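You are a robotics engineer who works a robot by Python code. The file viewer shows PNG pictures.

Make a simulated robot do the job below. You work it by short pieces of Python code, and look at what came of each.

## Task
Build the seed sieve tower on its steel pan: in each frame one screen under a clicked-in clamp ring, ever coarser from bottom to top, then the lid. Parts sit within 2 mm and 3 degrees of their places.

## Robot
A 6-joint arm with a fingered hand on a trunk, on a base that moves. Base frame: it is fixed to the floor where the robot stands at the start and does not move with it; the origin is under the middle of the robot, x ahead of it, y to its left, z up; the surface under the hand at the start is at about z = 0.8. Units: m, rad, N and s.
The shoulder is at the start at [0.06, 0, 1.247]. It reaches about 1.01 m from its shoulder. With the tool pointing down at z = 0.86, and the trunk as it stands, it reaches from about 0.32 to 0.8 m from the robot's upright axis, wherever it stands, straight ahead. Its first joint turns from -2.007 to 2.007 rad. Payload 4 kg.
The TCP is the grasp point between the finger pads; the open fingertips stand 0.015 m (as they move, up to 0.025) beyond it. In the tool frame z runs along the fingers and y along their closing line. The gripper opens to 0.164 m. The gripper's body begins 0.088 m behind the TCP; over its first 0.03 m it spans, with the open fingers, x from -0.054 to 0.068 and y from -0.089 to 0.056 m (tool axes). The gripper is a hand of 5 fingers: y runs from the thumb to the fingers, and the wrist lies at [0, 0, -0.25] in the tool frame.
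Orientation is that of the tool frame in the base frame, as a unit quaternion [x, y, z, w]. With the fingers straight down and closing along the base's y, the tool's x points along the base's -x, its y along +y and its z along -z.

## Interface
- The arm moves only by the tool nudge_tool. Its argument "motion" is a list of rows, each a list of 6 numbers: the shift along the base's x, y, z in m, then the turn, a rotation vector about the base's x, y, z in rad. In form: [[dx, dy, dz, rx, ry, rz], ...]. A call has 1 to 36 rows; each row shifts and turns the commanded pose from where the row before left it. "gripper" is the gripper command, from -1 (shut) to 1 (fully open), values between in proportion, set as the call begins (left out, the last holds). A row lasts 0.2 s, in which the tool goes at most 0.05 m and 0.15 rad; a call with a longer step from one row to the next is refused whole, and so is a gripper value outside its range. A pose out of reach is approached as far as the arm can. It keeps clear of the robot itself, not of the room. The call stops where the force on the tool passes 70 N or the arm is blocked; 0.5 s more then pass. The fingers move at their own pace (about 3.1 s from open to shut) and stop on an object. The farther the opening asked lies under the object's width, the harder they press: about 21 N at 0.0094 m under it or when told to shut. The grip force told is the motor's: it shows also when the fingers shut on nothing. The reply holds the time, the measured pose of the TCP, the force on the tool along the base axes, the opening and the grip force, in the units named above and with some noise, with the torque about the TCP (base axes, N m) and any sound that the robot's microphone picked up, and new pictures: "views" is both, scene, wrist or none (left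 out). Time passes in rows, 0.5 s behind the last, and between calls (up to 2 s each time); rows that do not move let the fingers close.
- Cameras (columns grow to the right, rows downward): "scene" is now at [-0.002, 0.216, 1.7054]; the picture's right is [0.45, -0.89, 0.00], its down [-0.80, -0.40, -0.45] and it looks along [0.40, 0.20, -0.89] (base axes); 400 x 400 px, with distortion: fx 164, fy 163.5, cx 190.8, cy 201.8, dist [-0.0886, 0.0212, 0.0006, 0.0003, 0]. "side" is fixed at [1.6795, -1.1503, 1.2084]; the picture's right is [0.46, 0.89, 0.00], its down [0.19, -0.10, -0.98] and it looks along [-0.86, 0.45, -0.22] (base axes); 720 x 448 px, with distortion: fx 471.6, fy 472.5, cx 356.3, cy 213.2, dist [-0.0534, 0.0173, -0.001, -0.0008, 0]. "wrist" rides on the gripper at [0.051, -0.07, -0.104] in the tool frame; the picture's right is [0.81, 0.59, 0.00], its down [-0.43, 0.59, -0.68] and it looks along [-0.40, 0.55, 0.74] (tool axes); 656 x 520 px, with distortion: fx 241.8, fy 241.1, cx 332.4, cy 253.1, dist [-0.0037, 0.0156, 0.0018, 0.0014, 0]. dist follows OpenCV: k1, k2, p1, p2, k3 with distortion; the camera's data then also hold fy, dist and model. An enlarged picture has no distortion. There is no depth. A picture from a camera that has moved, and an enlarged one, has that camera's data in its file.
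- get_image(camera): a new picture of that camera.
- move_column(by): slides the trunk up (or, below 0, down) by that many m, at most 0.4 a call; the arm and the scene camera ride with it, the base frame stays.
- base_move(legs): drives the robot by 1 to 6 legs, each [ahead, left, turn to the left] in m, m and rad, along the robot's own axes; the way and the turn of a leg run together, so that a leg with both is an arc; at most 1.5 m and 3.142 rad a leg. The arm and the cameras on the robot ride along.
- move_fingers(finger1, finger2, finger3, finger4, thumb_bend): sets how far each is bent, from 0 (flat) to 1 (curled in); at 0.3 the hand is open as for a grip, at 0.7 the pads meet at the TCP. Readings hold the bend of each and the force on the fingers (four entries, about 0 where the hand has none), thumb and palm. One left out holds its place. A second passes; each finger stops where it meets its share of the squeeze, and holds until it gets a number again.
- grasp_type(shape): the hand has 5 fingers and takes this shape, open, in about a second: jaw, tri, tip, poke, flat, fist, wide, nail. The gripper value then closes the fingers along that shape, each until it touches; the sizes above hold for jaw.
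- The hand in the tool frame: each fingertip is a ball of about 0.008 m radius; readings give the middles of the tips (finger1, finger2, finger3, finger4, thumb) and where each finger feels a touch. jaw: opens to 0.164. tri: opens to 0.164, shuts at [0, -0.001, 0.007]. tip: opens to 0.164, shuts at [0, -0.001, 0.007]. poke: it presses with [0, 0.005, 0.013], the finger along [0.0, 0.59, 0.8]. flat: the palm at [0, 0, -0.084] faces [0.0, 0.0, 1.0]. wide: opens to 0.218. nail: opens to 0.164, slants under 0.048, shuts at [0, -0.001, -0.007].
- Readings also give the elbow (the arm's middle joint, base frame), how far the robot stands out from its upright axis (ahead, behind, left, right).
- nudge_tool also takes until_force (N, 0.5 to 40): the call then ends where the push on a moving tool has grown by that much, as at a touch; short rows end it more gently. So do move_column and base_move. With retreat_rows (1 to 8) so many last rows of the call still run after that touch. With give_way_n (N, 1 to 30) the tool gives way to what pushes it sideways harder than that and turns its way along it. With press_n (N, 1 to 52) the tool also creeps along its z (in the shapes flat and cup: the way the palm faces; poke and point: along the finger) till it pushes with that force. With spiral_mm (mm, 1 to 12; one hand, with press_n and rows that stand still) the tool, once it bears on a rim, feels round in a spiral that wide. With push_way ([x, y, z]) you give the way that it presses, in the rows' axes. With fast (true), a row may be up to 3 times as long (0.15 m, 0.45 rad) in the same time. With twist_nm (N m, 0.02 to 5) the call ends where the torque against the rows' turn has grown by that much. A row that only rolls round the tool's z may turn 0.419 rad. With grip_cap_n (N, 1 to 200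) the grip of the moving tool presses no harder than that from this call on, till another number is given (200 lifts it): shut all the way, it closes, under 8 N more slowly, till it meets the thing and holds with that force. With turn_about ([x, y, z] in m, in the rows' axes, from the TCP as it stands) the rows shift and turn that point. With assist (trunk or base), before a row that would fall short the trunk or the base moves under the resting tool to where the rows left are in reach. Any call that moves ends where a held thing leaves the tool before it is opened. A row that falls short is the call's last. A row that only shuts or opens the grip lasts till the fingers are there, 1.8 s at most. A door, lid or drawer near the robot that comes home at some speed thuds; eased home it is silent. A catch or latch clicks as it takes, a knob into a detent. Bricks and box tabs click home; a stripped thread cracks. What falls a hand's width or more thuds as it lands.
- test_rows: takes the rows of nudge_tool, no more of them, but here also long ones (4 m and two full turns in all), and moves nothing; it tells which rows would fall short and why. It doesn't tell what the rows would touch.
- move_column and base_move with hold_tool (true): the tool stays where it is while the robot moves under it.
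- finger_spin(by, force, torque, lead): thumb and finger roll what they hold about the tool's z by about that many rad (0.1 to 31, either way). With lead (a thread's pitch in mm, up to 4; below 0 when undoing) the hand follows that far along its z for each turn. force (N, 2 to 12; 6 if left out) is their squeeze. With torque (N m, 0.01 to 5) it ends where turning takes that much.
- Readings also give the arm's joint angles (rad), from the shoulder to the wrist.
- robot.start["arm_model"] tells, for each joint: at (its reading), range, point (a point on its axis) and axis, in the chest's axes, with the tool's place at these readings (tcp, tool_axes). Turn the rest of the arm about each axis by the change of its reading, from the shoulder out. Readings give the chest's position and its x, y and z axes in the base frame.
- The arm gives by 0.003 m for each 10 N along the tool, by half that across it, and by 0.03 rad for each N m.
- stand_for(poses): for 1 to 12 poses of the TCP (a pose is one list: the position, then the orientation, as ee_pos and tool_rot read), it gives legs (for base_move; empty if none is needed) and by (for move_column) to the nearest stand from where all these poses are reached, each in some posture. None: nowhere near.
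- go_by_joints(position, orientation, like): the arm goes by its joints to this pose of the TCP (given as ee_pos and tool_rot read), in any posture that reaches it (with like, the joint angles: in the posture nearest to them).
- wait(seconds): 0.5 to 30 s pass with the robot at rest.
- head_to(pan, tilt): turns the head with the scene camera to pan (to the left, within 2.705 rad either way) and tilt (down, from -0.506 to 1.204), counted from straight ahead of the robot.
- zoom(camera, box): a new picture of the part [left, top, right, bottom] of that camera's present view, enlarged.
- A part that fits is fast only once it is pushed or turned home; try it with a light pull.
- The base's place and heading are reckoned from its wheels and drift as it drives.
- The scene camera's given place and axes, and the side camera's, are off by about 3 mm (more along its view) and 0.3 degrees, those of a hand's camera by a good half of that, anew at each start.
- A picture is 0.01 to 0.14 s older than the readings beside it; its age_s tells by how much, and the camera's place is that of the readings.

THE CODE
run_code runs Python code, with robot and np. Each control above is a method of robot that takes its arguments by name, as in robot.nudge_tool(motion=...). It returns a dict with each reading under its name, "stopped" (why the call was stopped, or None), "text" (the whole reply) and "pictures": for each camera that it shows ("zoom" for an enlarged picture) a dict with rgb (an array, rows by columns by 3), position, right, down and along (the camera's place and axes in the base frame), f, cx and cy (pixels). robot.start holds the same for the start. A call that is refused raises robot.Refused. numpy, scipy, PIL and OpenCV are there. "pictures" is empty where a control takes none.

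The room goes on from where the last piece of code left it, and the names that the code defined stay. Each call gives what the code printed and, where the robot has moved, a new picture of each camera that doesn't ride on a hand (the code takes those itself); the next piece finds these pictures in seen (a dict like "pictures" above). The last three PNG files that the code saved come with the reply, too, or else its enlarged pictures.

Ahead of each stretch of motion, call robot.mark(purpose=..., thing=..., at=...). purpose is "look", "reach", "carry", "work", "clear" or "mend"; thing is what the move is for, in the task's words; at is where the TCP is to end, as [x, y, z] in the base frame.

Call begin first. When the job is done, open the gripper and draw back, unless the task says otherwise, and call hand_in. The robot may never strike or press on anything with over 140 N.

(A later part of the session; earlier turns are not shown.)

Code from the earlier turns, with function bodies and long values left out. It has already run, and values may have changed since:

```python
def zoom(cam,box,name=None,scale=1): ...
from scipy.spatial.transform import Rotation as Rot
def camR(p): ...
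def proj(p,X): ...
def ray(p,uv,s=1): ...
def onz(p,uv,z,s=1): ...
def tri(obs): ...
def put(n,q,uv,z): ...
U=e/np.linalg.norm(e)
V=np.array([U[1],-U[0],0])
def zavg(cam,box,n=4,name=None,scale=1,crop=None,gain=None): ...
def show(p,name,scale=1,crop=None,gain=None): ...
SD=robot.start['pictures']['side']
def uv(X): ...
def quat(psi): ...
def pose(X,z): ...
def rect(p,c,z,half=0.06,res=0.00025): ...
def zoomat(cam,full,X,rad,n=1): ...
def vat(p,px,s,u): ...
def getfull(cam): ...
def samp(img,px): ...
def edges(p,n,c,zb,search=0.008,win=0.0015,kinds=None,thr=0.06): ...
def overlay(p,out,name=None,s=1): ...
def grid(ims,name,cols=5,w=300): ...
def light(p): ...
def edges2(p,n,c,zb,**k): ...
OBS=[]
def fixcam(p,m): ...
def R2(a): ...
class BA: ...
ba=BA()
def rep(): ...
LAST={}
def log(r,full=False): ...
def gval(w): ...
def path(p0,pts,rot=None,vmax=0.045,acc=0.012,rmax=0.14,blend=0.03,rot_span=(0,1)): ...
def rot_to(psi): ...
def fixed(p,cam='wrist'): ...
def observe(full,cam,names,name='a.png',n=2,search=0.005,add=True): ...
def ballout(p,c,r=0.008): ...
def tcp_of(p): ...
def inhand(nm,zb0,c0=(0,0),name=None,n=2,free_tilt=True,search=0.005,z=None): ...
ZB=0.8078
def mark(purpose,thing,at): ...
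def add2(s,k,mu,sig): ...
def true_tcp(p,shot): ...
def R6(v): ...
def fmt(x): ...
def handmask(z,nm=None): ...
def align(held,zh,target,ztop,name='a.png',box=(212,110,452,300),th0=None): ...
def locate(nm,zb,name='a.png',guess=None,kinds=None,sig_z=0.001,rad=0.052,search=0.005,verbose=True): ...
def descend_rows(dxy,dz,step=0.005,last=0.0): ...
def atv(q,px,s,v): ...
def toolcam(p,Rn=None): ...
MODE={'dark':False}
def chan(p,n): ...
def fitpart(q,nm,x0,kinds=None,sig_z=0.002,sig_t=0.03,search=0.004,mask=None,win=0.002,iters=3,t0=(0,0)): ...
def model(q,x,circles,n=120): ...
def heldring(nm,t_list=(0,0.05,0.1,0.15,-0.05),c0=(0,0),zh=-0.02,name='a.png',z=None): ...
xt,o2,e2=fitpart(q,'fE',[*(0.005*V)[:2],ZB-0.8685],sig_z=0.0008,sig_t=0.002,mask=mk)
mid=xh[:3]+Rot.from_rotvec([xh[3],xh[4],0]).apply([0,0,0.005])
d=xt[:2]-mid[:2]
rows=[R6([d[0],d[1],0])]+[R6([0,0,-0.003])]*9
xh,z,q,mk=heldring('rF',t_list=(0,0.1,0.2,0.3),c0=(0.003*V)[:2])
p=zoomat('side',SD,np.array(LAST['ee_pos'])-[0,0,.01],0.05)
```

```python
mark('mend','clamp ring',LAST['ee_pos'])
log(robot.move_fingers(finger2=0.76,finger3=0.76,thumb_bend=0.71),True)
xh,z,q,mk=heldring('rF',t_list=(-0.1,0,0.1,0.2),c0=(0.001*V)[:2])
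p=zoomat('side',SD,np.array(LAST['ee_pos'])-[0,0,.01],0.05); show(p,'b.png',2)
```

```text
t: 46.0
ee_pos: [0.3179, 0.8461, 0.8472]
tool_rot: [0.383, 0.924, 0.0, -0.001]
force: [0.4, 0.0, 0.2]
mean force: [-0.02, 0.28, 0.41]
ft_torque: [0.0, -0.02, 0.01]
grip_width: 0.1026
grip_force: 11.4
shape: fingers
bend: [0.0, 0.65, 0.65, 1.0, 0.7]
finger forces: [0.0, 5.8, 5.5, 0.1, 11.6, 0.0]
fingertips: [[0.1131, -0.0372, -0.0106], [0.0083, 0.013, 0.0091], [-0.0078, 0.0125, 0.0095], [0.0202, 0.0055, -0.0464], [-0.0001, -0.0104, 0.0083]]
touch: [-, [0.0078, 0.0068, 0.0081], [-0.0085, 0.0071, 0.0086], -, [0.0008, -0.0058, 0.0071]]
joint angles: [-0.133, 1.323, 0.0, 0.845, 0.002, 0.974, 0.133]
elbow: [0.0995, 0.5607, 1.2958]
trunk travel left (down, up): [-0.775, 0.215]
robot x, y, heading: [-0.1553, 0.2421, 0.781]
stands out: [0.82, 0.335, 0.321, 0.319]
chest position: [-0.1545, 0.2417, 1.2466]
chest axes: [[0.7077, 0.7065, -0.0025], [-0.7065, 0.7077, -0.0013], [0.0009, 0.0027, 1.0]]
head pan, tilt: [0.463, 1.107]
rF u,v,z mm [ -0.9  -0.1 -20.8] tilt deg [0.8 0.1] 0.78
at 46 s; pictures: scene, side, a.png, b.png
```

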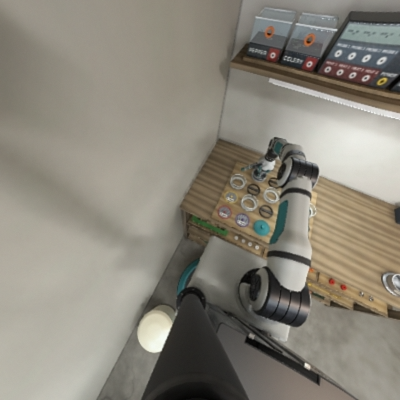

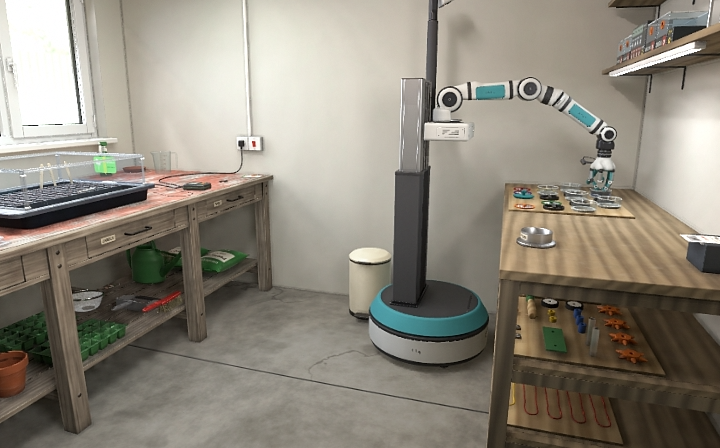

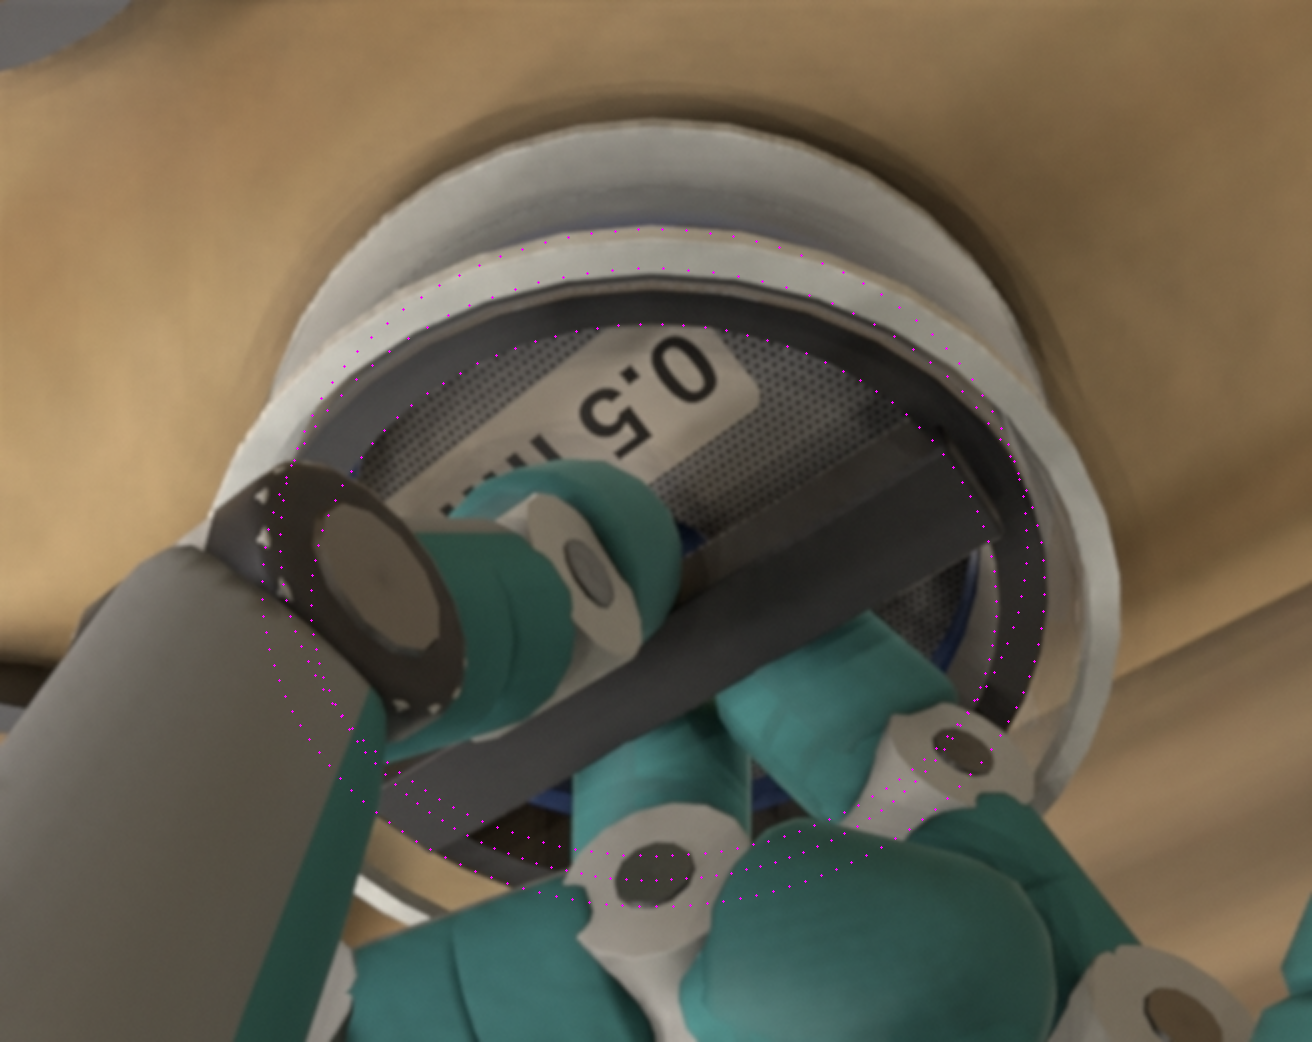

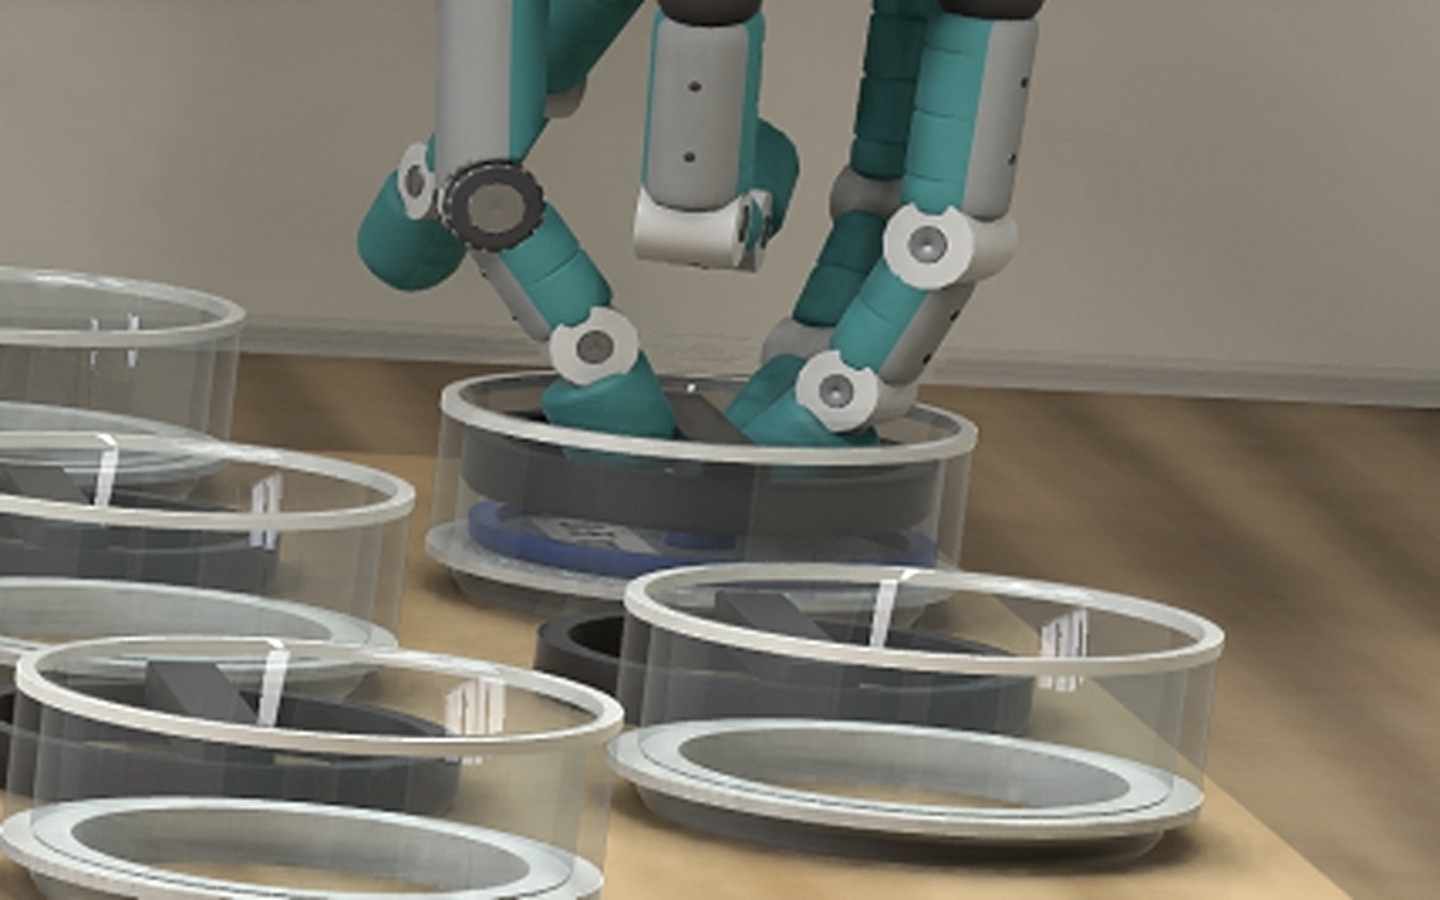

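```python
mark('work','clamp ring',np.array(LAST['ee_pos'])-[0,0,0.01])
rows=[R6([0,0,-0.002])]*8
log(robot.nudge_tool(motion=rows,until_force=15),True)
xh,z,q,mk=heldring('rF',t_list=(0,),zh=-0.019)
p=zoomat('side',SD,np.array(LAST['ee_pos'])-[0,0,.005],0.05); show(p,'b.png',2)
```

```text
t: 48.3
ee_pos: [0.319, 0.848, 0.8428]
tool_rot: [0.383, 0.924, 0.0, -0.001]
force: [-0.3, -0.6, 4.0]
ft_torque: [0.01, -0.02, -0.02]
grip_width: 0.1031
grip_force: 13.9
shape: fingers
bend: [0.0, 0.65, 0.65, 1.0, 0.7]
finger forces: [0.1, 6.7, 6.6, 0.0, 14.2, 0.0]
fingertips: [[0.1131, -0.0372, -0.0106], [0.0085, 0.014, 0.0091], [-0.0073, 0.0136, 0.0096], [0.0202, 0.0055, -0.0464], [-0.0001, -0.0091, 0.0081]]
touch: [-, [0.0073, 0.008, 0.0089], [-0.0079, 0.0088, 0.0095], -, [-0.0008, -0.0043, 0.0075]]
joint angles: [-0.133, 1.346, 0.0, 0.815, 0.002, 0.979, 0.133]
elbow: [0.1029, 0.5638, 1.2878]
joints allow a turn about the tool's z of: [2.793, -3.142]
trunk travel left (down, up): [-0.775, 0.215]
robot x, y, heading: [-0.1553, 0.2421, 0.781]
stands out: [0.822, 0.335, 0.321, 0.319]
chest position: [-0.1548, 0.2416, 1.2468]
chest axes: [[0.7077, 0.7065, -0.0019], [-0.7065, 0.7077, -0.0012], [0.0005, 0.0022, 1.0]]
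head pan, tilt: [0.463, 1.107]
heard: snap
stopped in row 8: the force on the tool changed by as much as was asked; the commanded pose now lies on the row's line, as far along as the tool got
rF u,v,z mm [  1.9   3.3 -18. ] tilt deg [-1.7  0.1] 2.6
at 48 s; pictures: scene, side, a.png, b.png
```

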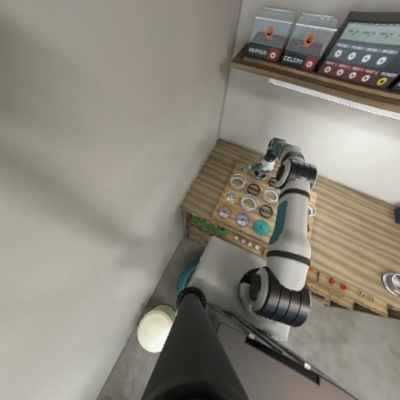

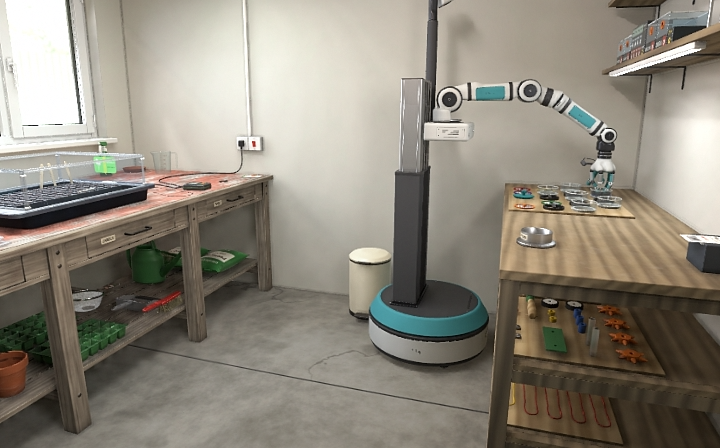

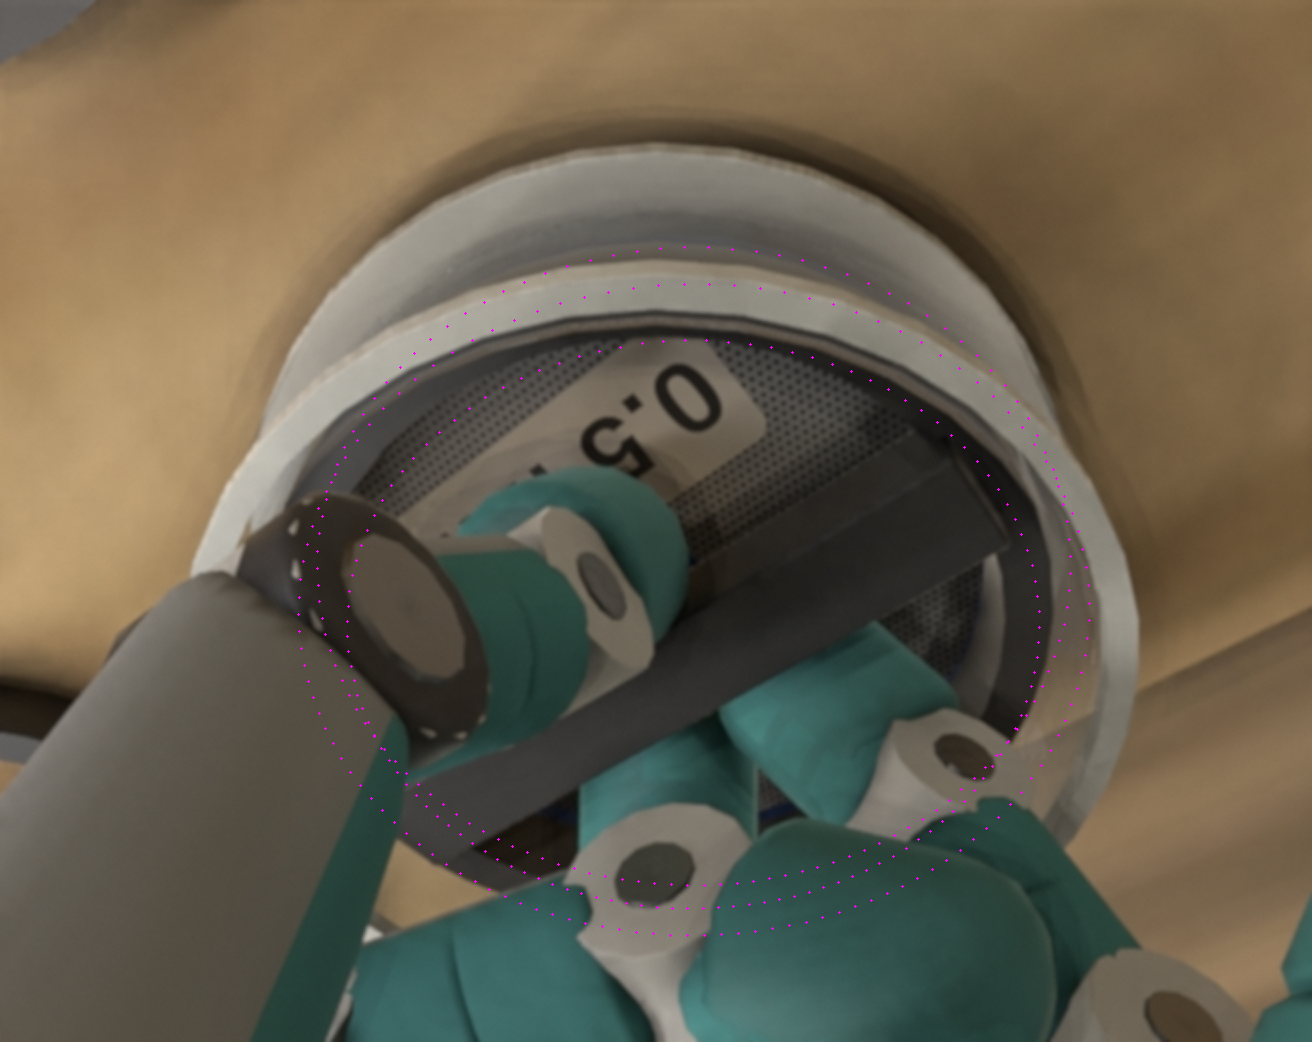

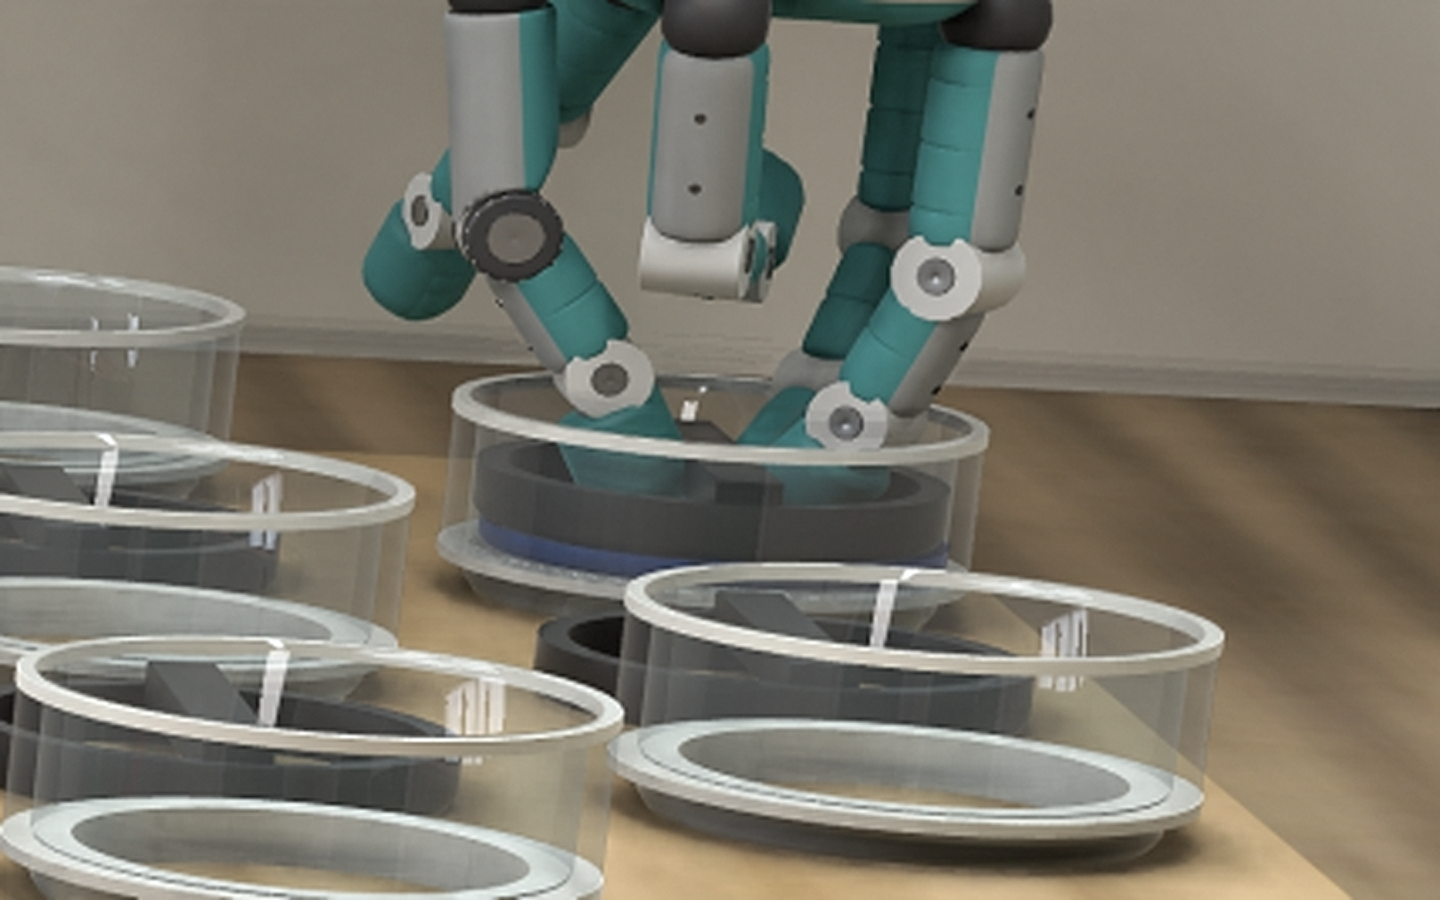

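```python
mark('work','clamp ring',np.array(LAST['ee_pos'])+[0,0,0.01])
log(robot.nudge_tool(motion=[R6([0,0,0.003]),R6([0,0,0.004]),R6([0,0,0.004])]),True)
p=zoomat('side',SD,np.array(LAST['ee_pos'])-[0,0,.015],0.05); show(p,'b.png',2)
def heldframe(nm,zh=-0.035,name='a.png',c0=(0,0),t0=(0,0),box=(212,110,452,300)):
    z=zavg('wrist',box,2); q=toolcam(z); mk=handmask(z)
    xh,o1,e1=fitpart(q,nm,[c0[0],c0[1],zh],mask=mk,sig_z=0.002,sig_t=0.05,t0=t0); print(nm,'held',fmt(xh),round(e1,2),[len(p_) for k,p_ in o1])
    if name: overlay(z,o1,name,2)
    return xh,z,q,mk
xh,z,q,mk=heldframe('fE')
```

```text
t: 49.2
ee_pos: [0.3179, 0.8459, 0.8525]
tool_rot: [0.383, 0.924, 0.001, -0.001]
force: [0.2, 0.5, -0.5]
ft_torque: [0.02, 0.0, 0.02]
grip_width: 0.1034
grip_force: 13.0
shape: fingers
bend: [0.0, 0.64, 0.64, 1.0, 0.7]
finger forces: [0.1, 6.5, 6.4, 0.0, 12.8, 0.0]
fingertips: [[0.1131, -0.0372, -0.0106], [0.0079, 0.0136, 0.0096], [-0.0081, 0.014, 0.0102], [0.0202, 0.0055, -0.0464], [0.0002, -0.008, 0.0078]]
touch: [-, [0.0084, 0.009, 0.0087], [-0.0084, 0.0078, 0.0104], -, [0.0001, -0.0033, 0.0076]]
joint angles: [-0.133, 1.312, 0.0, 0.853, 0.002, 0.974, 0.133]
elbow: [0.0995, 0.5595, 1.3017]
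joints allow a turn about the tool's z of: [2.793, -3.142]
trunk travel left (down, up): [-0.775, 0.215]
robot x, y, heading: [-0.1553, 0.2421, 0.783]
stands out: [0.82, 0.335, 0.321, 0.319]
chest position: [-0.1554, 0.2419, 1.2462]
chest axes: [[0.7077, 0.7065, -0.0025], [-0.7065, 0.7077, -0.0013], [0.0009, 0.0026, 1.0]]
head pan, tilt: [0.463, 1.107]
fE held u,v,z mm [ -0.5   0.7 -36.5] tilt deg [2.4 0.7] 0.43 [11, 39, 38]
at 49 s; pictures: scene, side, b.png, a.png
```

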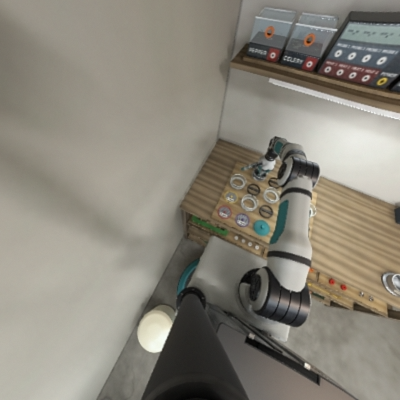

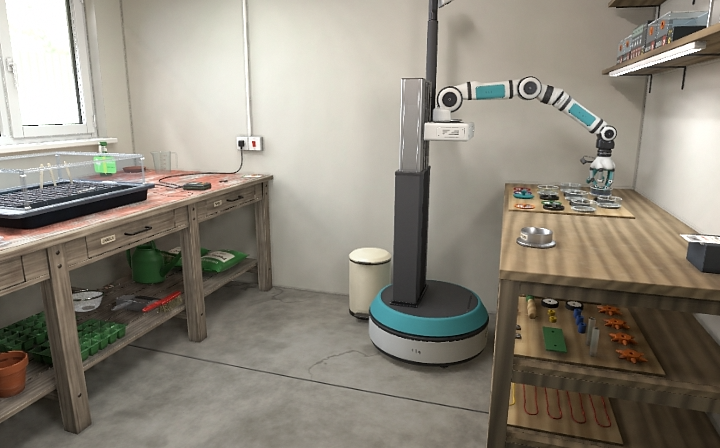

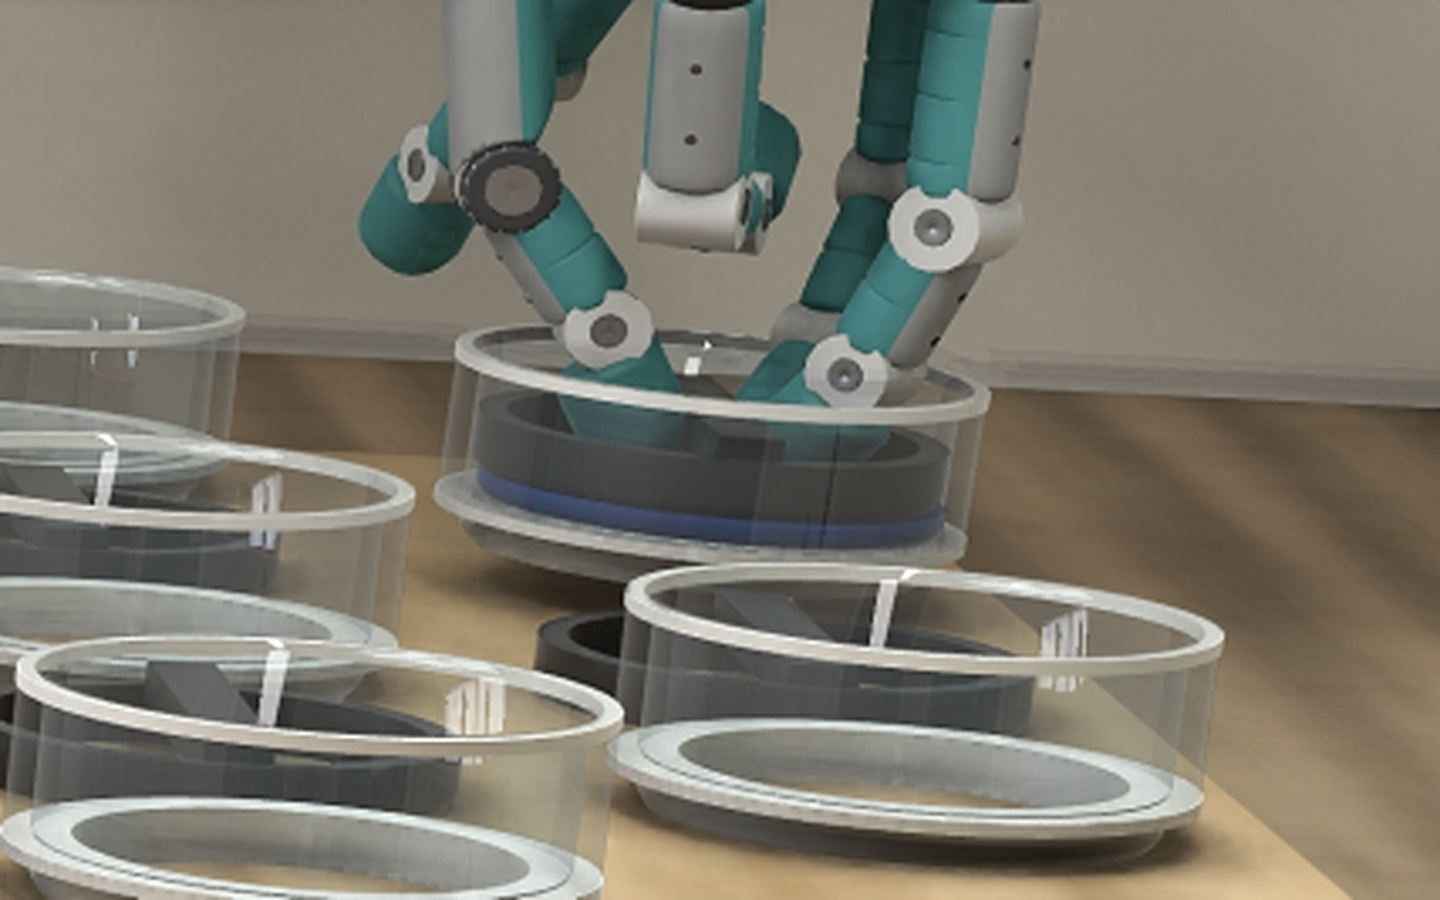

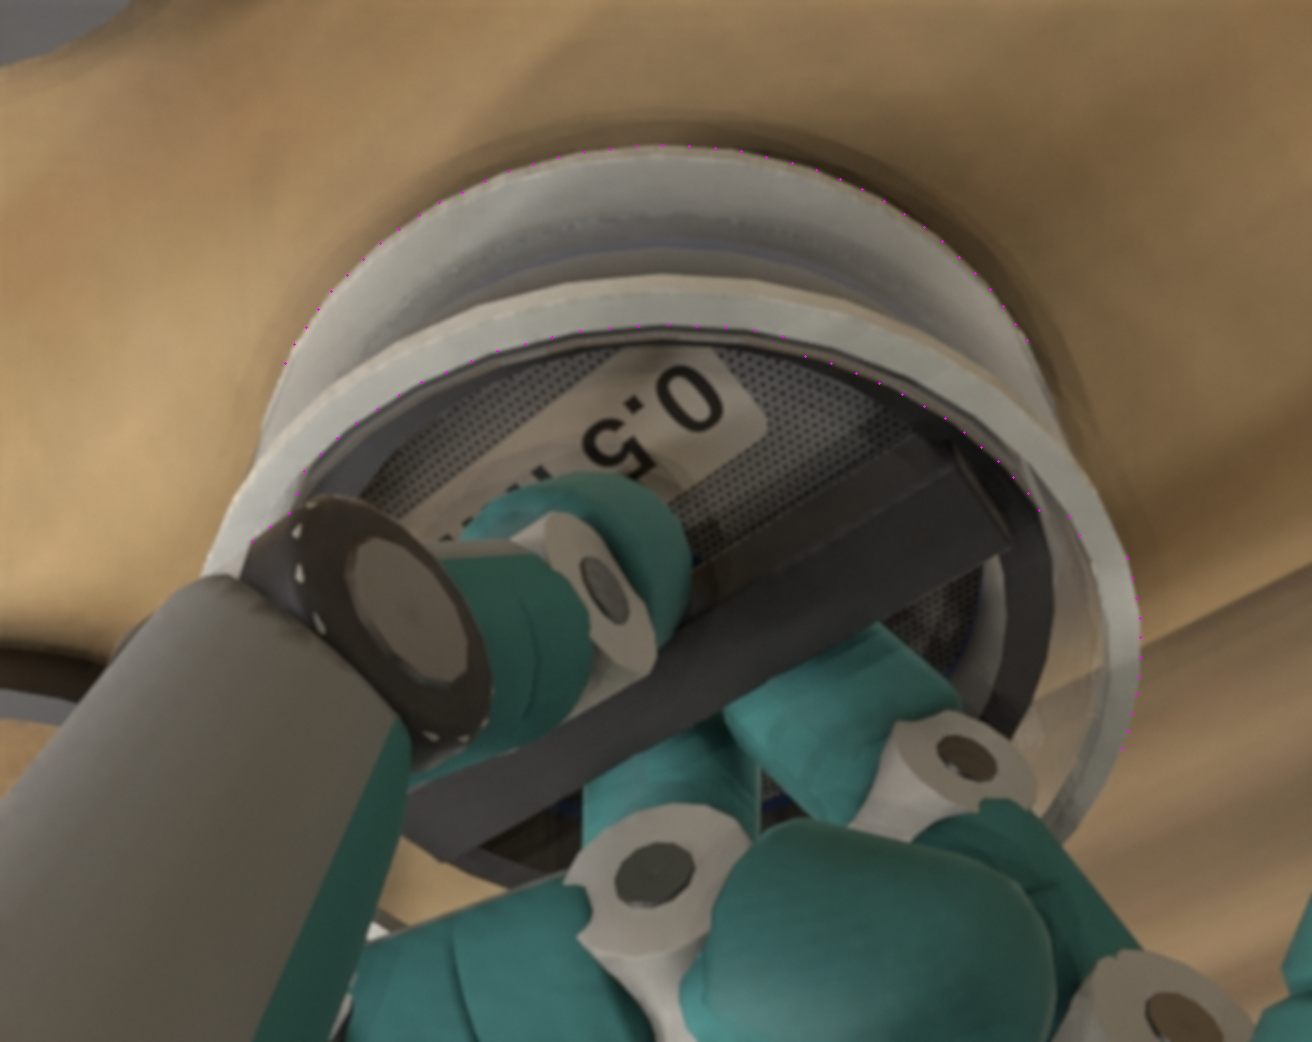

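```python
sb=zoom('side',[350,260,510,380],'a.png',2)
h=0.783; F=np.array([np.cos(h),np.sin(h)]); Lf=np.array([-F[1],F[0]]); B=np.array([-0.1553,0.2421])
for n in('pan','rE','fB','fF','s6','rD','fA'):
    p_=ba.place(n,1)-B; print(n,'ahead,left',round(p_@F,4),round(p_@Lf,4),[round(np.hypot(p_@F-0.0587,p_@Lf+s),3) for s in(0.15,0.16,0.17,0.18)])
t=ba.v['st1']; o=np.array([.3,.6])
for u_ in(0.3,0.1): e_=R2(t[2])@((u_*U+0.4*V)[:2]-o)+o+t[:2]-B; print('edge',e_@F,e_@Lf)
```

```text
pan ahead,left 0.44 -0.7708 [np.float64(0.729), np.float64(0.72), np.float64(0.712), np.float64(0.703)]
rE ahead,left 0.7587 -0.0214 [np.float64(0.712), np.float64(0.714), np.float64(0.716), np.float64(0.718)]
fB ahead,left 0.7591 -0.133 [np.float64(0.701), np.float64(0.701), np.float64(0.701), np.float64(0.702)]
fF ahead,left 0.6441 0.2019 [np.float64(0.683), np.float64(0.688), np.float64(0.694), np.float64(0.699)]
s6 ahead,left 0.4179 -0.2462 [np.float64(0.372), np.float64(0.369), np.float64(0.367), np.float64(0.365)]
rD ahead,left 0.6445 0.0901 [np.float64(0.633), np.float64(0.637), np.float64(0.641), np.float64(0.645)]
fA ahead,left 0.6458 -0.2452 [np.float64(0.595), np.float64(0.593), np.float64(0.592), np.float64(0.591)]
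edge 0.33502081057018196 0.01702704820190673
edge 0.3360555134136803 -0.1829702752552477
at 49 s; pictures: a.png
```

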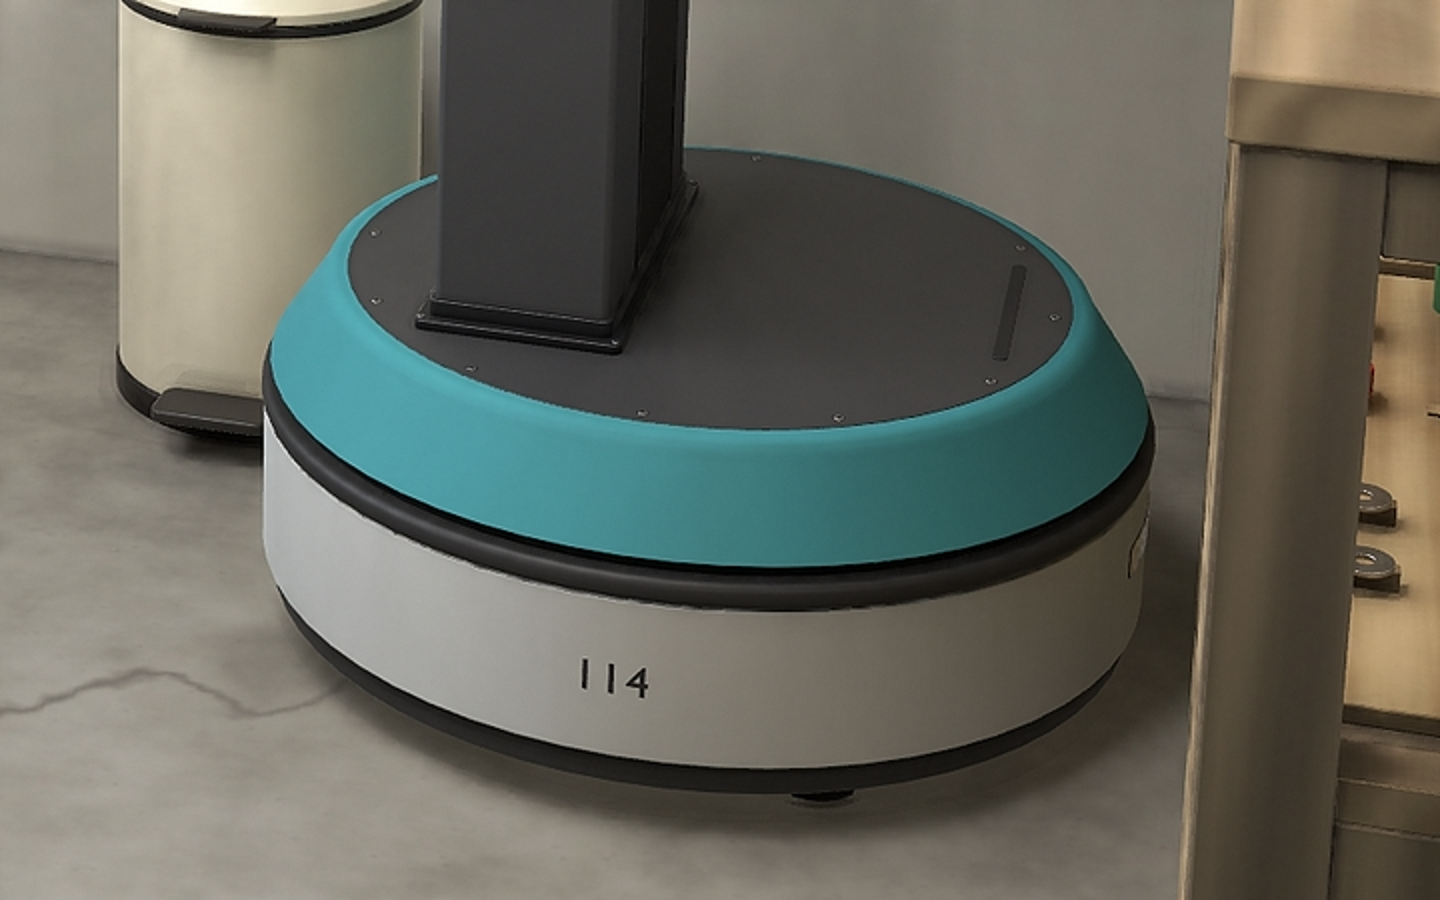

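```python
now=np.array(LAST['ee_pos']); PAN=ba.place('pan',1)
mark('carry','frame with 0.5 mm screen',[*PAN,0.866])
dirp=np.r_[PAN-now[:2],0]; dirp/=np.linalg.norm(dirp)
up=np.r_[now[:2],0.912]
rows=path(now,[up,up+dirp*0.15],acc=0.007,vmax=0.035,blend=0.016)
log(robot.nudge_tool(motion=rows))
xh,z,q,mk=heldframe('fE',zh=-0.0365,t0=(U*0.04)[:2])
print(LAST['bend'],LAST['fingertips'])
if np.hypot(xh[3],xh[4])<0.2:
    log(robot.base_move(legs=[[0,-0.19,0]]),True)
    xh,z,q,mk=heldframe('fE',zh=-0.0365,t0=xh[3:],name='b.png')
```

```text
t: 51.7 | ee_pos: [0.38, 0.7093, 0.9114] | force: [0.0, -0.7, -1.1] | ft_torque: [0.01, -0.01, -0.01] | grip_width: 0.1034 | grip_force: 12.7 | finger forces: [0.1, 6.5, 6.3, 0.0, 12.7, 0.1] | touch: [-, [0.0079, 0.0088, 0.0091], [-0.0087, 0.0093, 0.0094], -, [0.0002, -0.0028, 0.0084]] | joints allow a turn about the tool's z of: [2.967, -2.793]
fE held u,v,z mm [ -0.5   0.6 -36.4] tilt deg [2.8 0.6] 0.29 [13, 40, 33]
[0.0, 0.64, 0.64, 1.0, 0.7] [[0.1131, -0.0372, -0.0106], [0.0079, 0.0136, 0.0096], [-0.0081, 0.014, 0.0102], [0.0202, 0.0055, -0.0464], [0.0002, -0.008, 0.0078]]
t: 58.5
ee_pos: [0.5133, 0.577, 0.9108]
tool_rot: [0.383, 0.924, 0.0, -0.002]
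force: [0.5, -0.9, -0.4]
ft_torque: [0.0, -0.01, 0.02]
grip_width: 0.1034
grip_force: 13.2
shape: fingers
bend: [0.0, 0.64, 0.64, 1.0, 0.7]
finger forces: [0.1, 6.5, 6.3, 0.0, 12.7, 0.0]
fingertips: [[0.1131, -0.0372, -0.0106], [0.0079, 0.0136, 0.0096], [-0.0081, 0.014, 0.0102], [0.0202, 0.0055, -0.0464], [0.0002, -0.008, 0.0078]]
touch: [-, [0.0083, 0.0094, 0.0094], [-0.008, 0.0091, 0.0094], -, [0.0004, -0.0041, 0.0077]]
joint angles: [0.073, 1.019, 0.0, 1.267, 0.002, 0.855, -0.073]
elbow: [0.2592, 0.3591, 1.3979]
trunk travel left (down, up): [-0.775, 0.215]
robot x, y, heading: [-0.0272, 0.1, 0.783]
stands out: [0.768, 0.335, 0.317, 0.309]
chest position: [-0.0216, 0.1076, 1.2474]
chest axes: [[0.7072, 0.707, -0.0023], [-0.707, 0.7072, -0.0001], [0.0016, 0.0017, 1.0]]
head pan, tilt: [0.463, 1.107]
fE held u,v,z mm [ -0.6   0.6 -36. ] tilt deg [2.6 0.5] 0.36 [16, 40, 31]
at 59 s; pictures: scene, side, a.png, b.png
```

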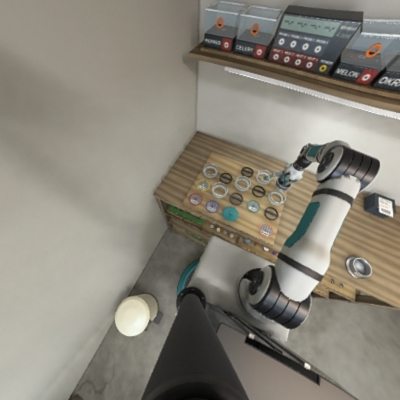

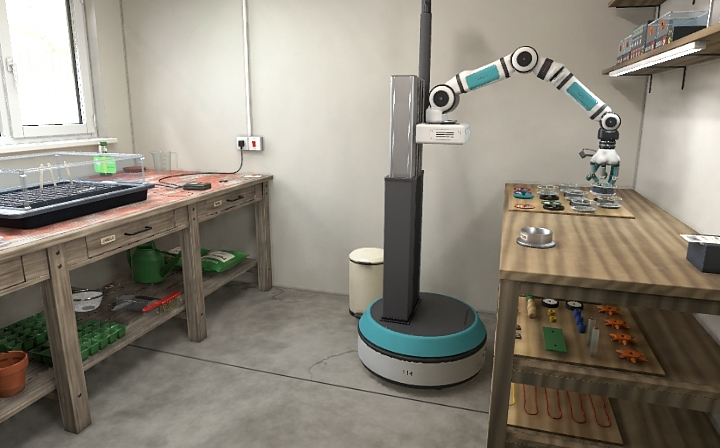

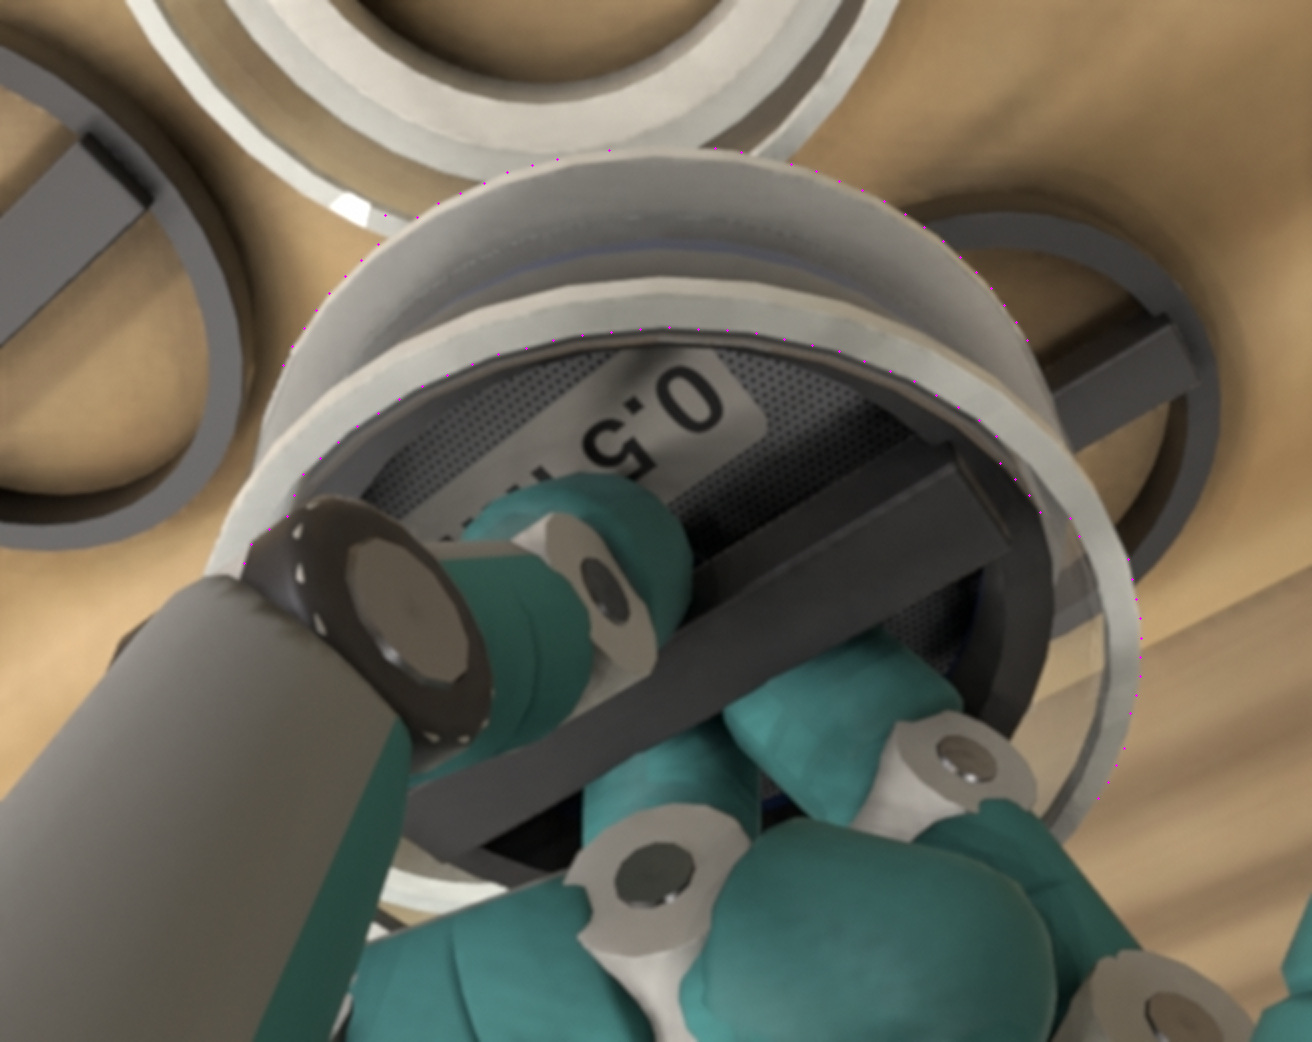

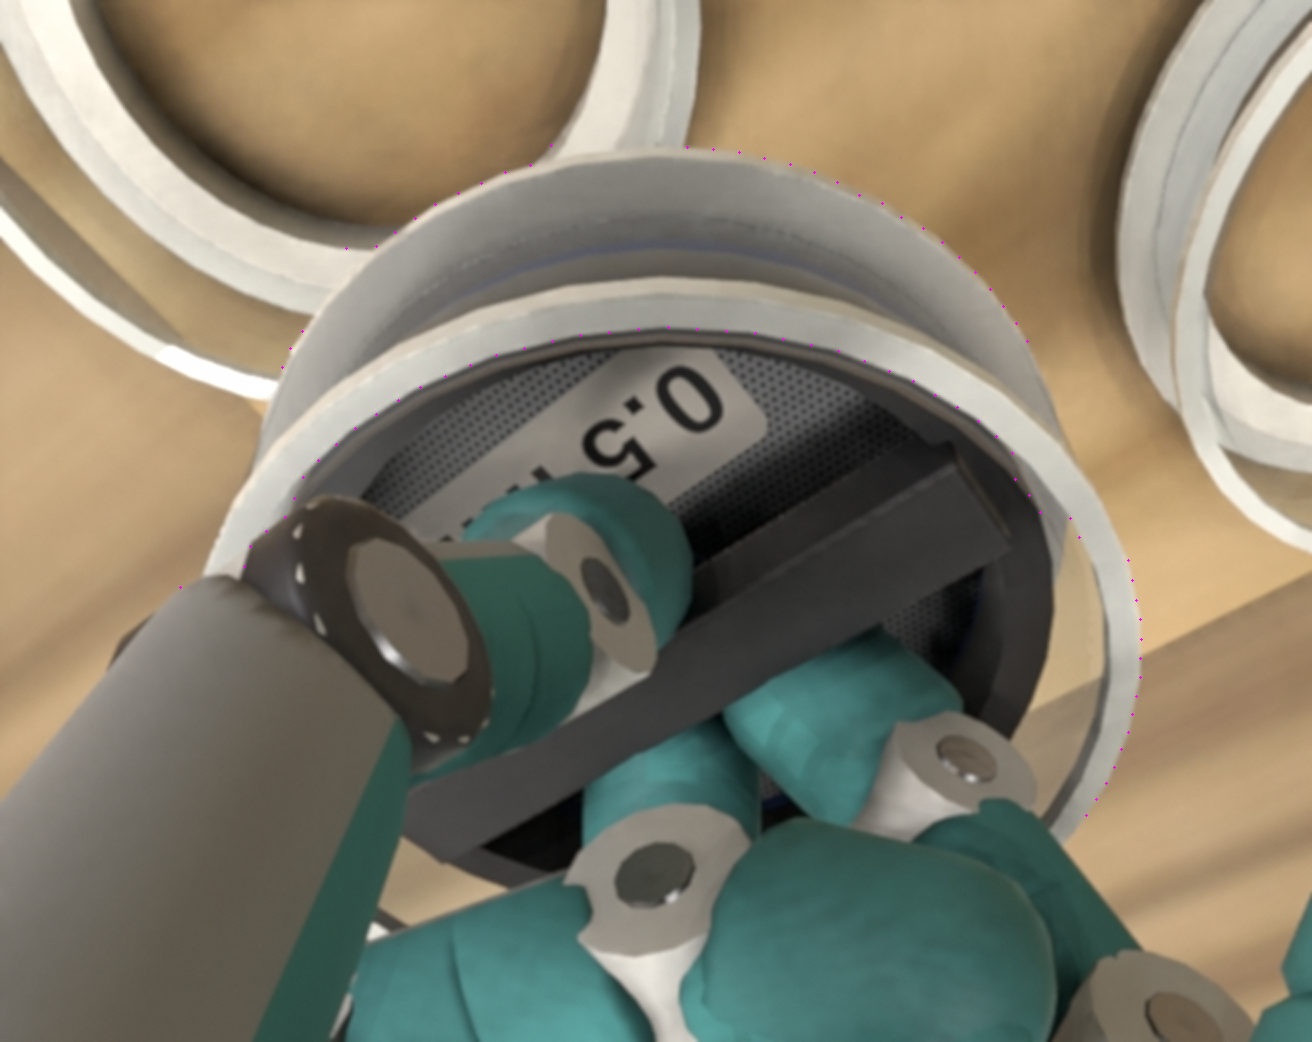

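```python
STAND=2
ba.add('st2',ba.v['st1'].copy(),np.array([.015,.015,.02])); ba.add('tilt2',[0,0,0],np.array([.0007,.0007,.0002]))
S=getfull('scene')
res=observe(S,'scene',['s2','s4','s1','lid','s3','s6','rA','rC','rD','fD','fF','fC','rE','pan'],search=0.014,name=None)
ba.solve(OBS); print(ba.v['st1'],ba.v['st2'])
W=getfull('wrist')
res=observe(W,'wrist',['rA','rB','fB','fA'],search=0.006)
ba.solve(OBS); rep(); PAN=ba.place('pan',2); print(PAN)
z=zoomat('scene',S,[*PAN,0.82],0.07,2); zf=fixed(z,'scene')
overlay(z,model(zf,np.r_[PAN,ba.v['zpan'],0,0],[(.047,.038),(.044,.038)]),'b.png',2)
```

```text
s2 off u,v mm [3.8 0.9] [('so', 60), ('si', 54), ('sob', 54)]
s4 off u,v mm [3.8 0.9] [('so', 61), ('si', 54), ('sob', 53)]
s1 off u,v mm [3.5 0.7] [('so', 61), ('si', 55), ('sob', 55)]
lid off u,v mm [1.2 1.6] [('lo', 61), ('lob', 53)]
s3 off u,v mm [3.5 0.7] [('so', 60), ('si', 56), ('sob', 55)]
s6 off u,v mm [3.8 0.9] [('so', 61), ('si', 55), ('sob', 55)]
rA off u,v mm [3.5 0.2] [('ro', 61), ('ri', 40), ('rib', 33)]
rC off u,v mm [4.  0.6] [('ro', 61), ('ri', 42), ('rib', 32)]
rD off u,v mm [3.1 0.7] [('ro', 61), ('ri', 42), ('rib', 32)]
fD off u,v mm [3.1 0.2] [('fo', 61), ('fi', 55), ('ffb', 54)]
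fF off u,v mm [3.1 0.2] [('fo', 61), ('fi', 55), ('ffb', 55)]
fC off u,v mm [3.1 0.2] [('fo', 61), ('fi', 56), ('ffb', 56)]
rE off u,v mm [3.3 0.4] [('ro', 60), ('ri', 42), ('rib', 32)]
pan off u,v mm [ 3.3 -0.1] [('po', 60)]
[-0.0081 -0.      0.0148] [-0.0105  0.0029  0.0134]
rB off u,v mm [-1.4  1.4] [('ro', 24), ('rib', 21)]
fB off u,v mm [-0.9  0.9] [('fo', 19), ('fi', 41), ('ffb', 44)]
fA off u,v mm [-0.7  0.7] [('fo', 77), ('fi', 20), ('ffb', 13)]
grid [ 0.2861  0.6412 -0.002   0.1117  0.1136] +- [0.0021 0.0019 0.0025 0.0002 0.0002]
zb [0.8079] +- [0.0005]
zpan [0.7992] +- [0.0019]
pan [0.7003 0.0003] +- [0.0024 0.0021]
hf [0.0002] +- [0.0001]
st0 [-0. -0. -0.] +- [0. 0. 0.]
st1 [-0.0086  0.0002  0.0151] +- [0.002  0.0019 0.0017]
tilt0 [0.0004 0.0004 0.    ] +- [0.0006 0.0006 0.0002]
tilt1 [-0.0003  0.0002  0.    ] +- [0.0005 0.0005 0.0002]
m_scene [-0.0014  0.004   0.0027  0.0029 -0.0019  0.001 ] +- [0.0014 0.0013 0.0017 0.001  0.0012 0.0019]
m_wrist [-0.0002  0.0008  0.0006  0.0001  0.0003  0.    ] +- [0.0008 0.0008 0.0008 0.0009 0.0015 0.0016]
r_soscene [0.0002] +- [0.0001]
r_siscene [0.0003] +- [0.0001]
r_sobscene [-0.0002] +- [0.0001]
r_loscene [-0.0004] +- [0.0001]
r_lobscene [0.0001] +- [0.0001]
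r_roscene [0.0003] +- [0.0001]
r_riscene [0.0001] +- [0.0001]
r_ribscene [-0.0004] +- [0.0001]
r_foscene [0.0002] +- [0.0001]
r_fiscene [0.] +- [0.0001]
r_poscene [0.] +- [0.0002]
r_sowrist [0.0002] +- [0.0001]
r_siwrist [0.0003] +- [0.0001]
r_sobwrist [-0.0001] +- [0.0001]
r_fowrist [0.0002] +- [0.0001]
r_fiwrist [0.0001] +- [0.0001]
r_rowrist [0.0003] +- [0.0001]
r_riwrist [-0.0001] +- [0.0001]
r_ribwrist [-0.0001] +- [0.0001]
r_lowrist [-0.0002] +- [0.0002]
r_lobwrist [-0.0001] +- [0.0002]
r_ffbwrist [0.0002] +- [0.0001]
st2 [-0.01    0.0032  0.0132] +- [0.0019 0.0018 0.0017]
tilt2 [ 0.     -0.0008 -0.    ] +- [0.0006 0.0006 0.0002]
r_ffbscene [0.0009] +- [0.0001]
[0.27 0.16 0.45 0.16 0.26 0.16 0.33 0.1  0.14 0.16 0.08 0.16 0.06 0.14 0.18 0.18 0.18 0.16 0.17 0.1  0.17 0.21 0.34 0.32 0.35 0.21 0.22 0.12 0.15 0.24 0.15
 0.31 0.4  0.22 0.45 0.17 0.36 0.14 0.16 0.16 0.27 0.34 0.25 0.16 0.23 0.23 0.16 0.27 0.41 0.24 0.18 0.2  0.22 0.47 2.78 0.53 0.19 0.08 0.17 0.13 0.34 0.26
 0.39 0.12 0.07 0.18 0.36 0.16]
[0.6982 0.0088]
at 59 s; pictures: a.png, b.png
```

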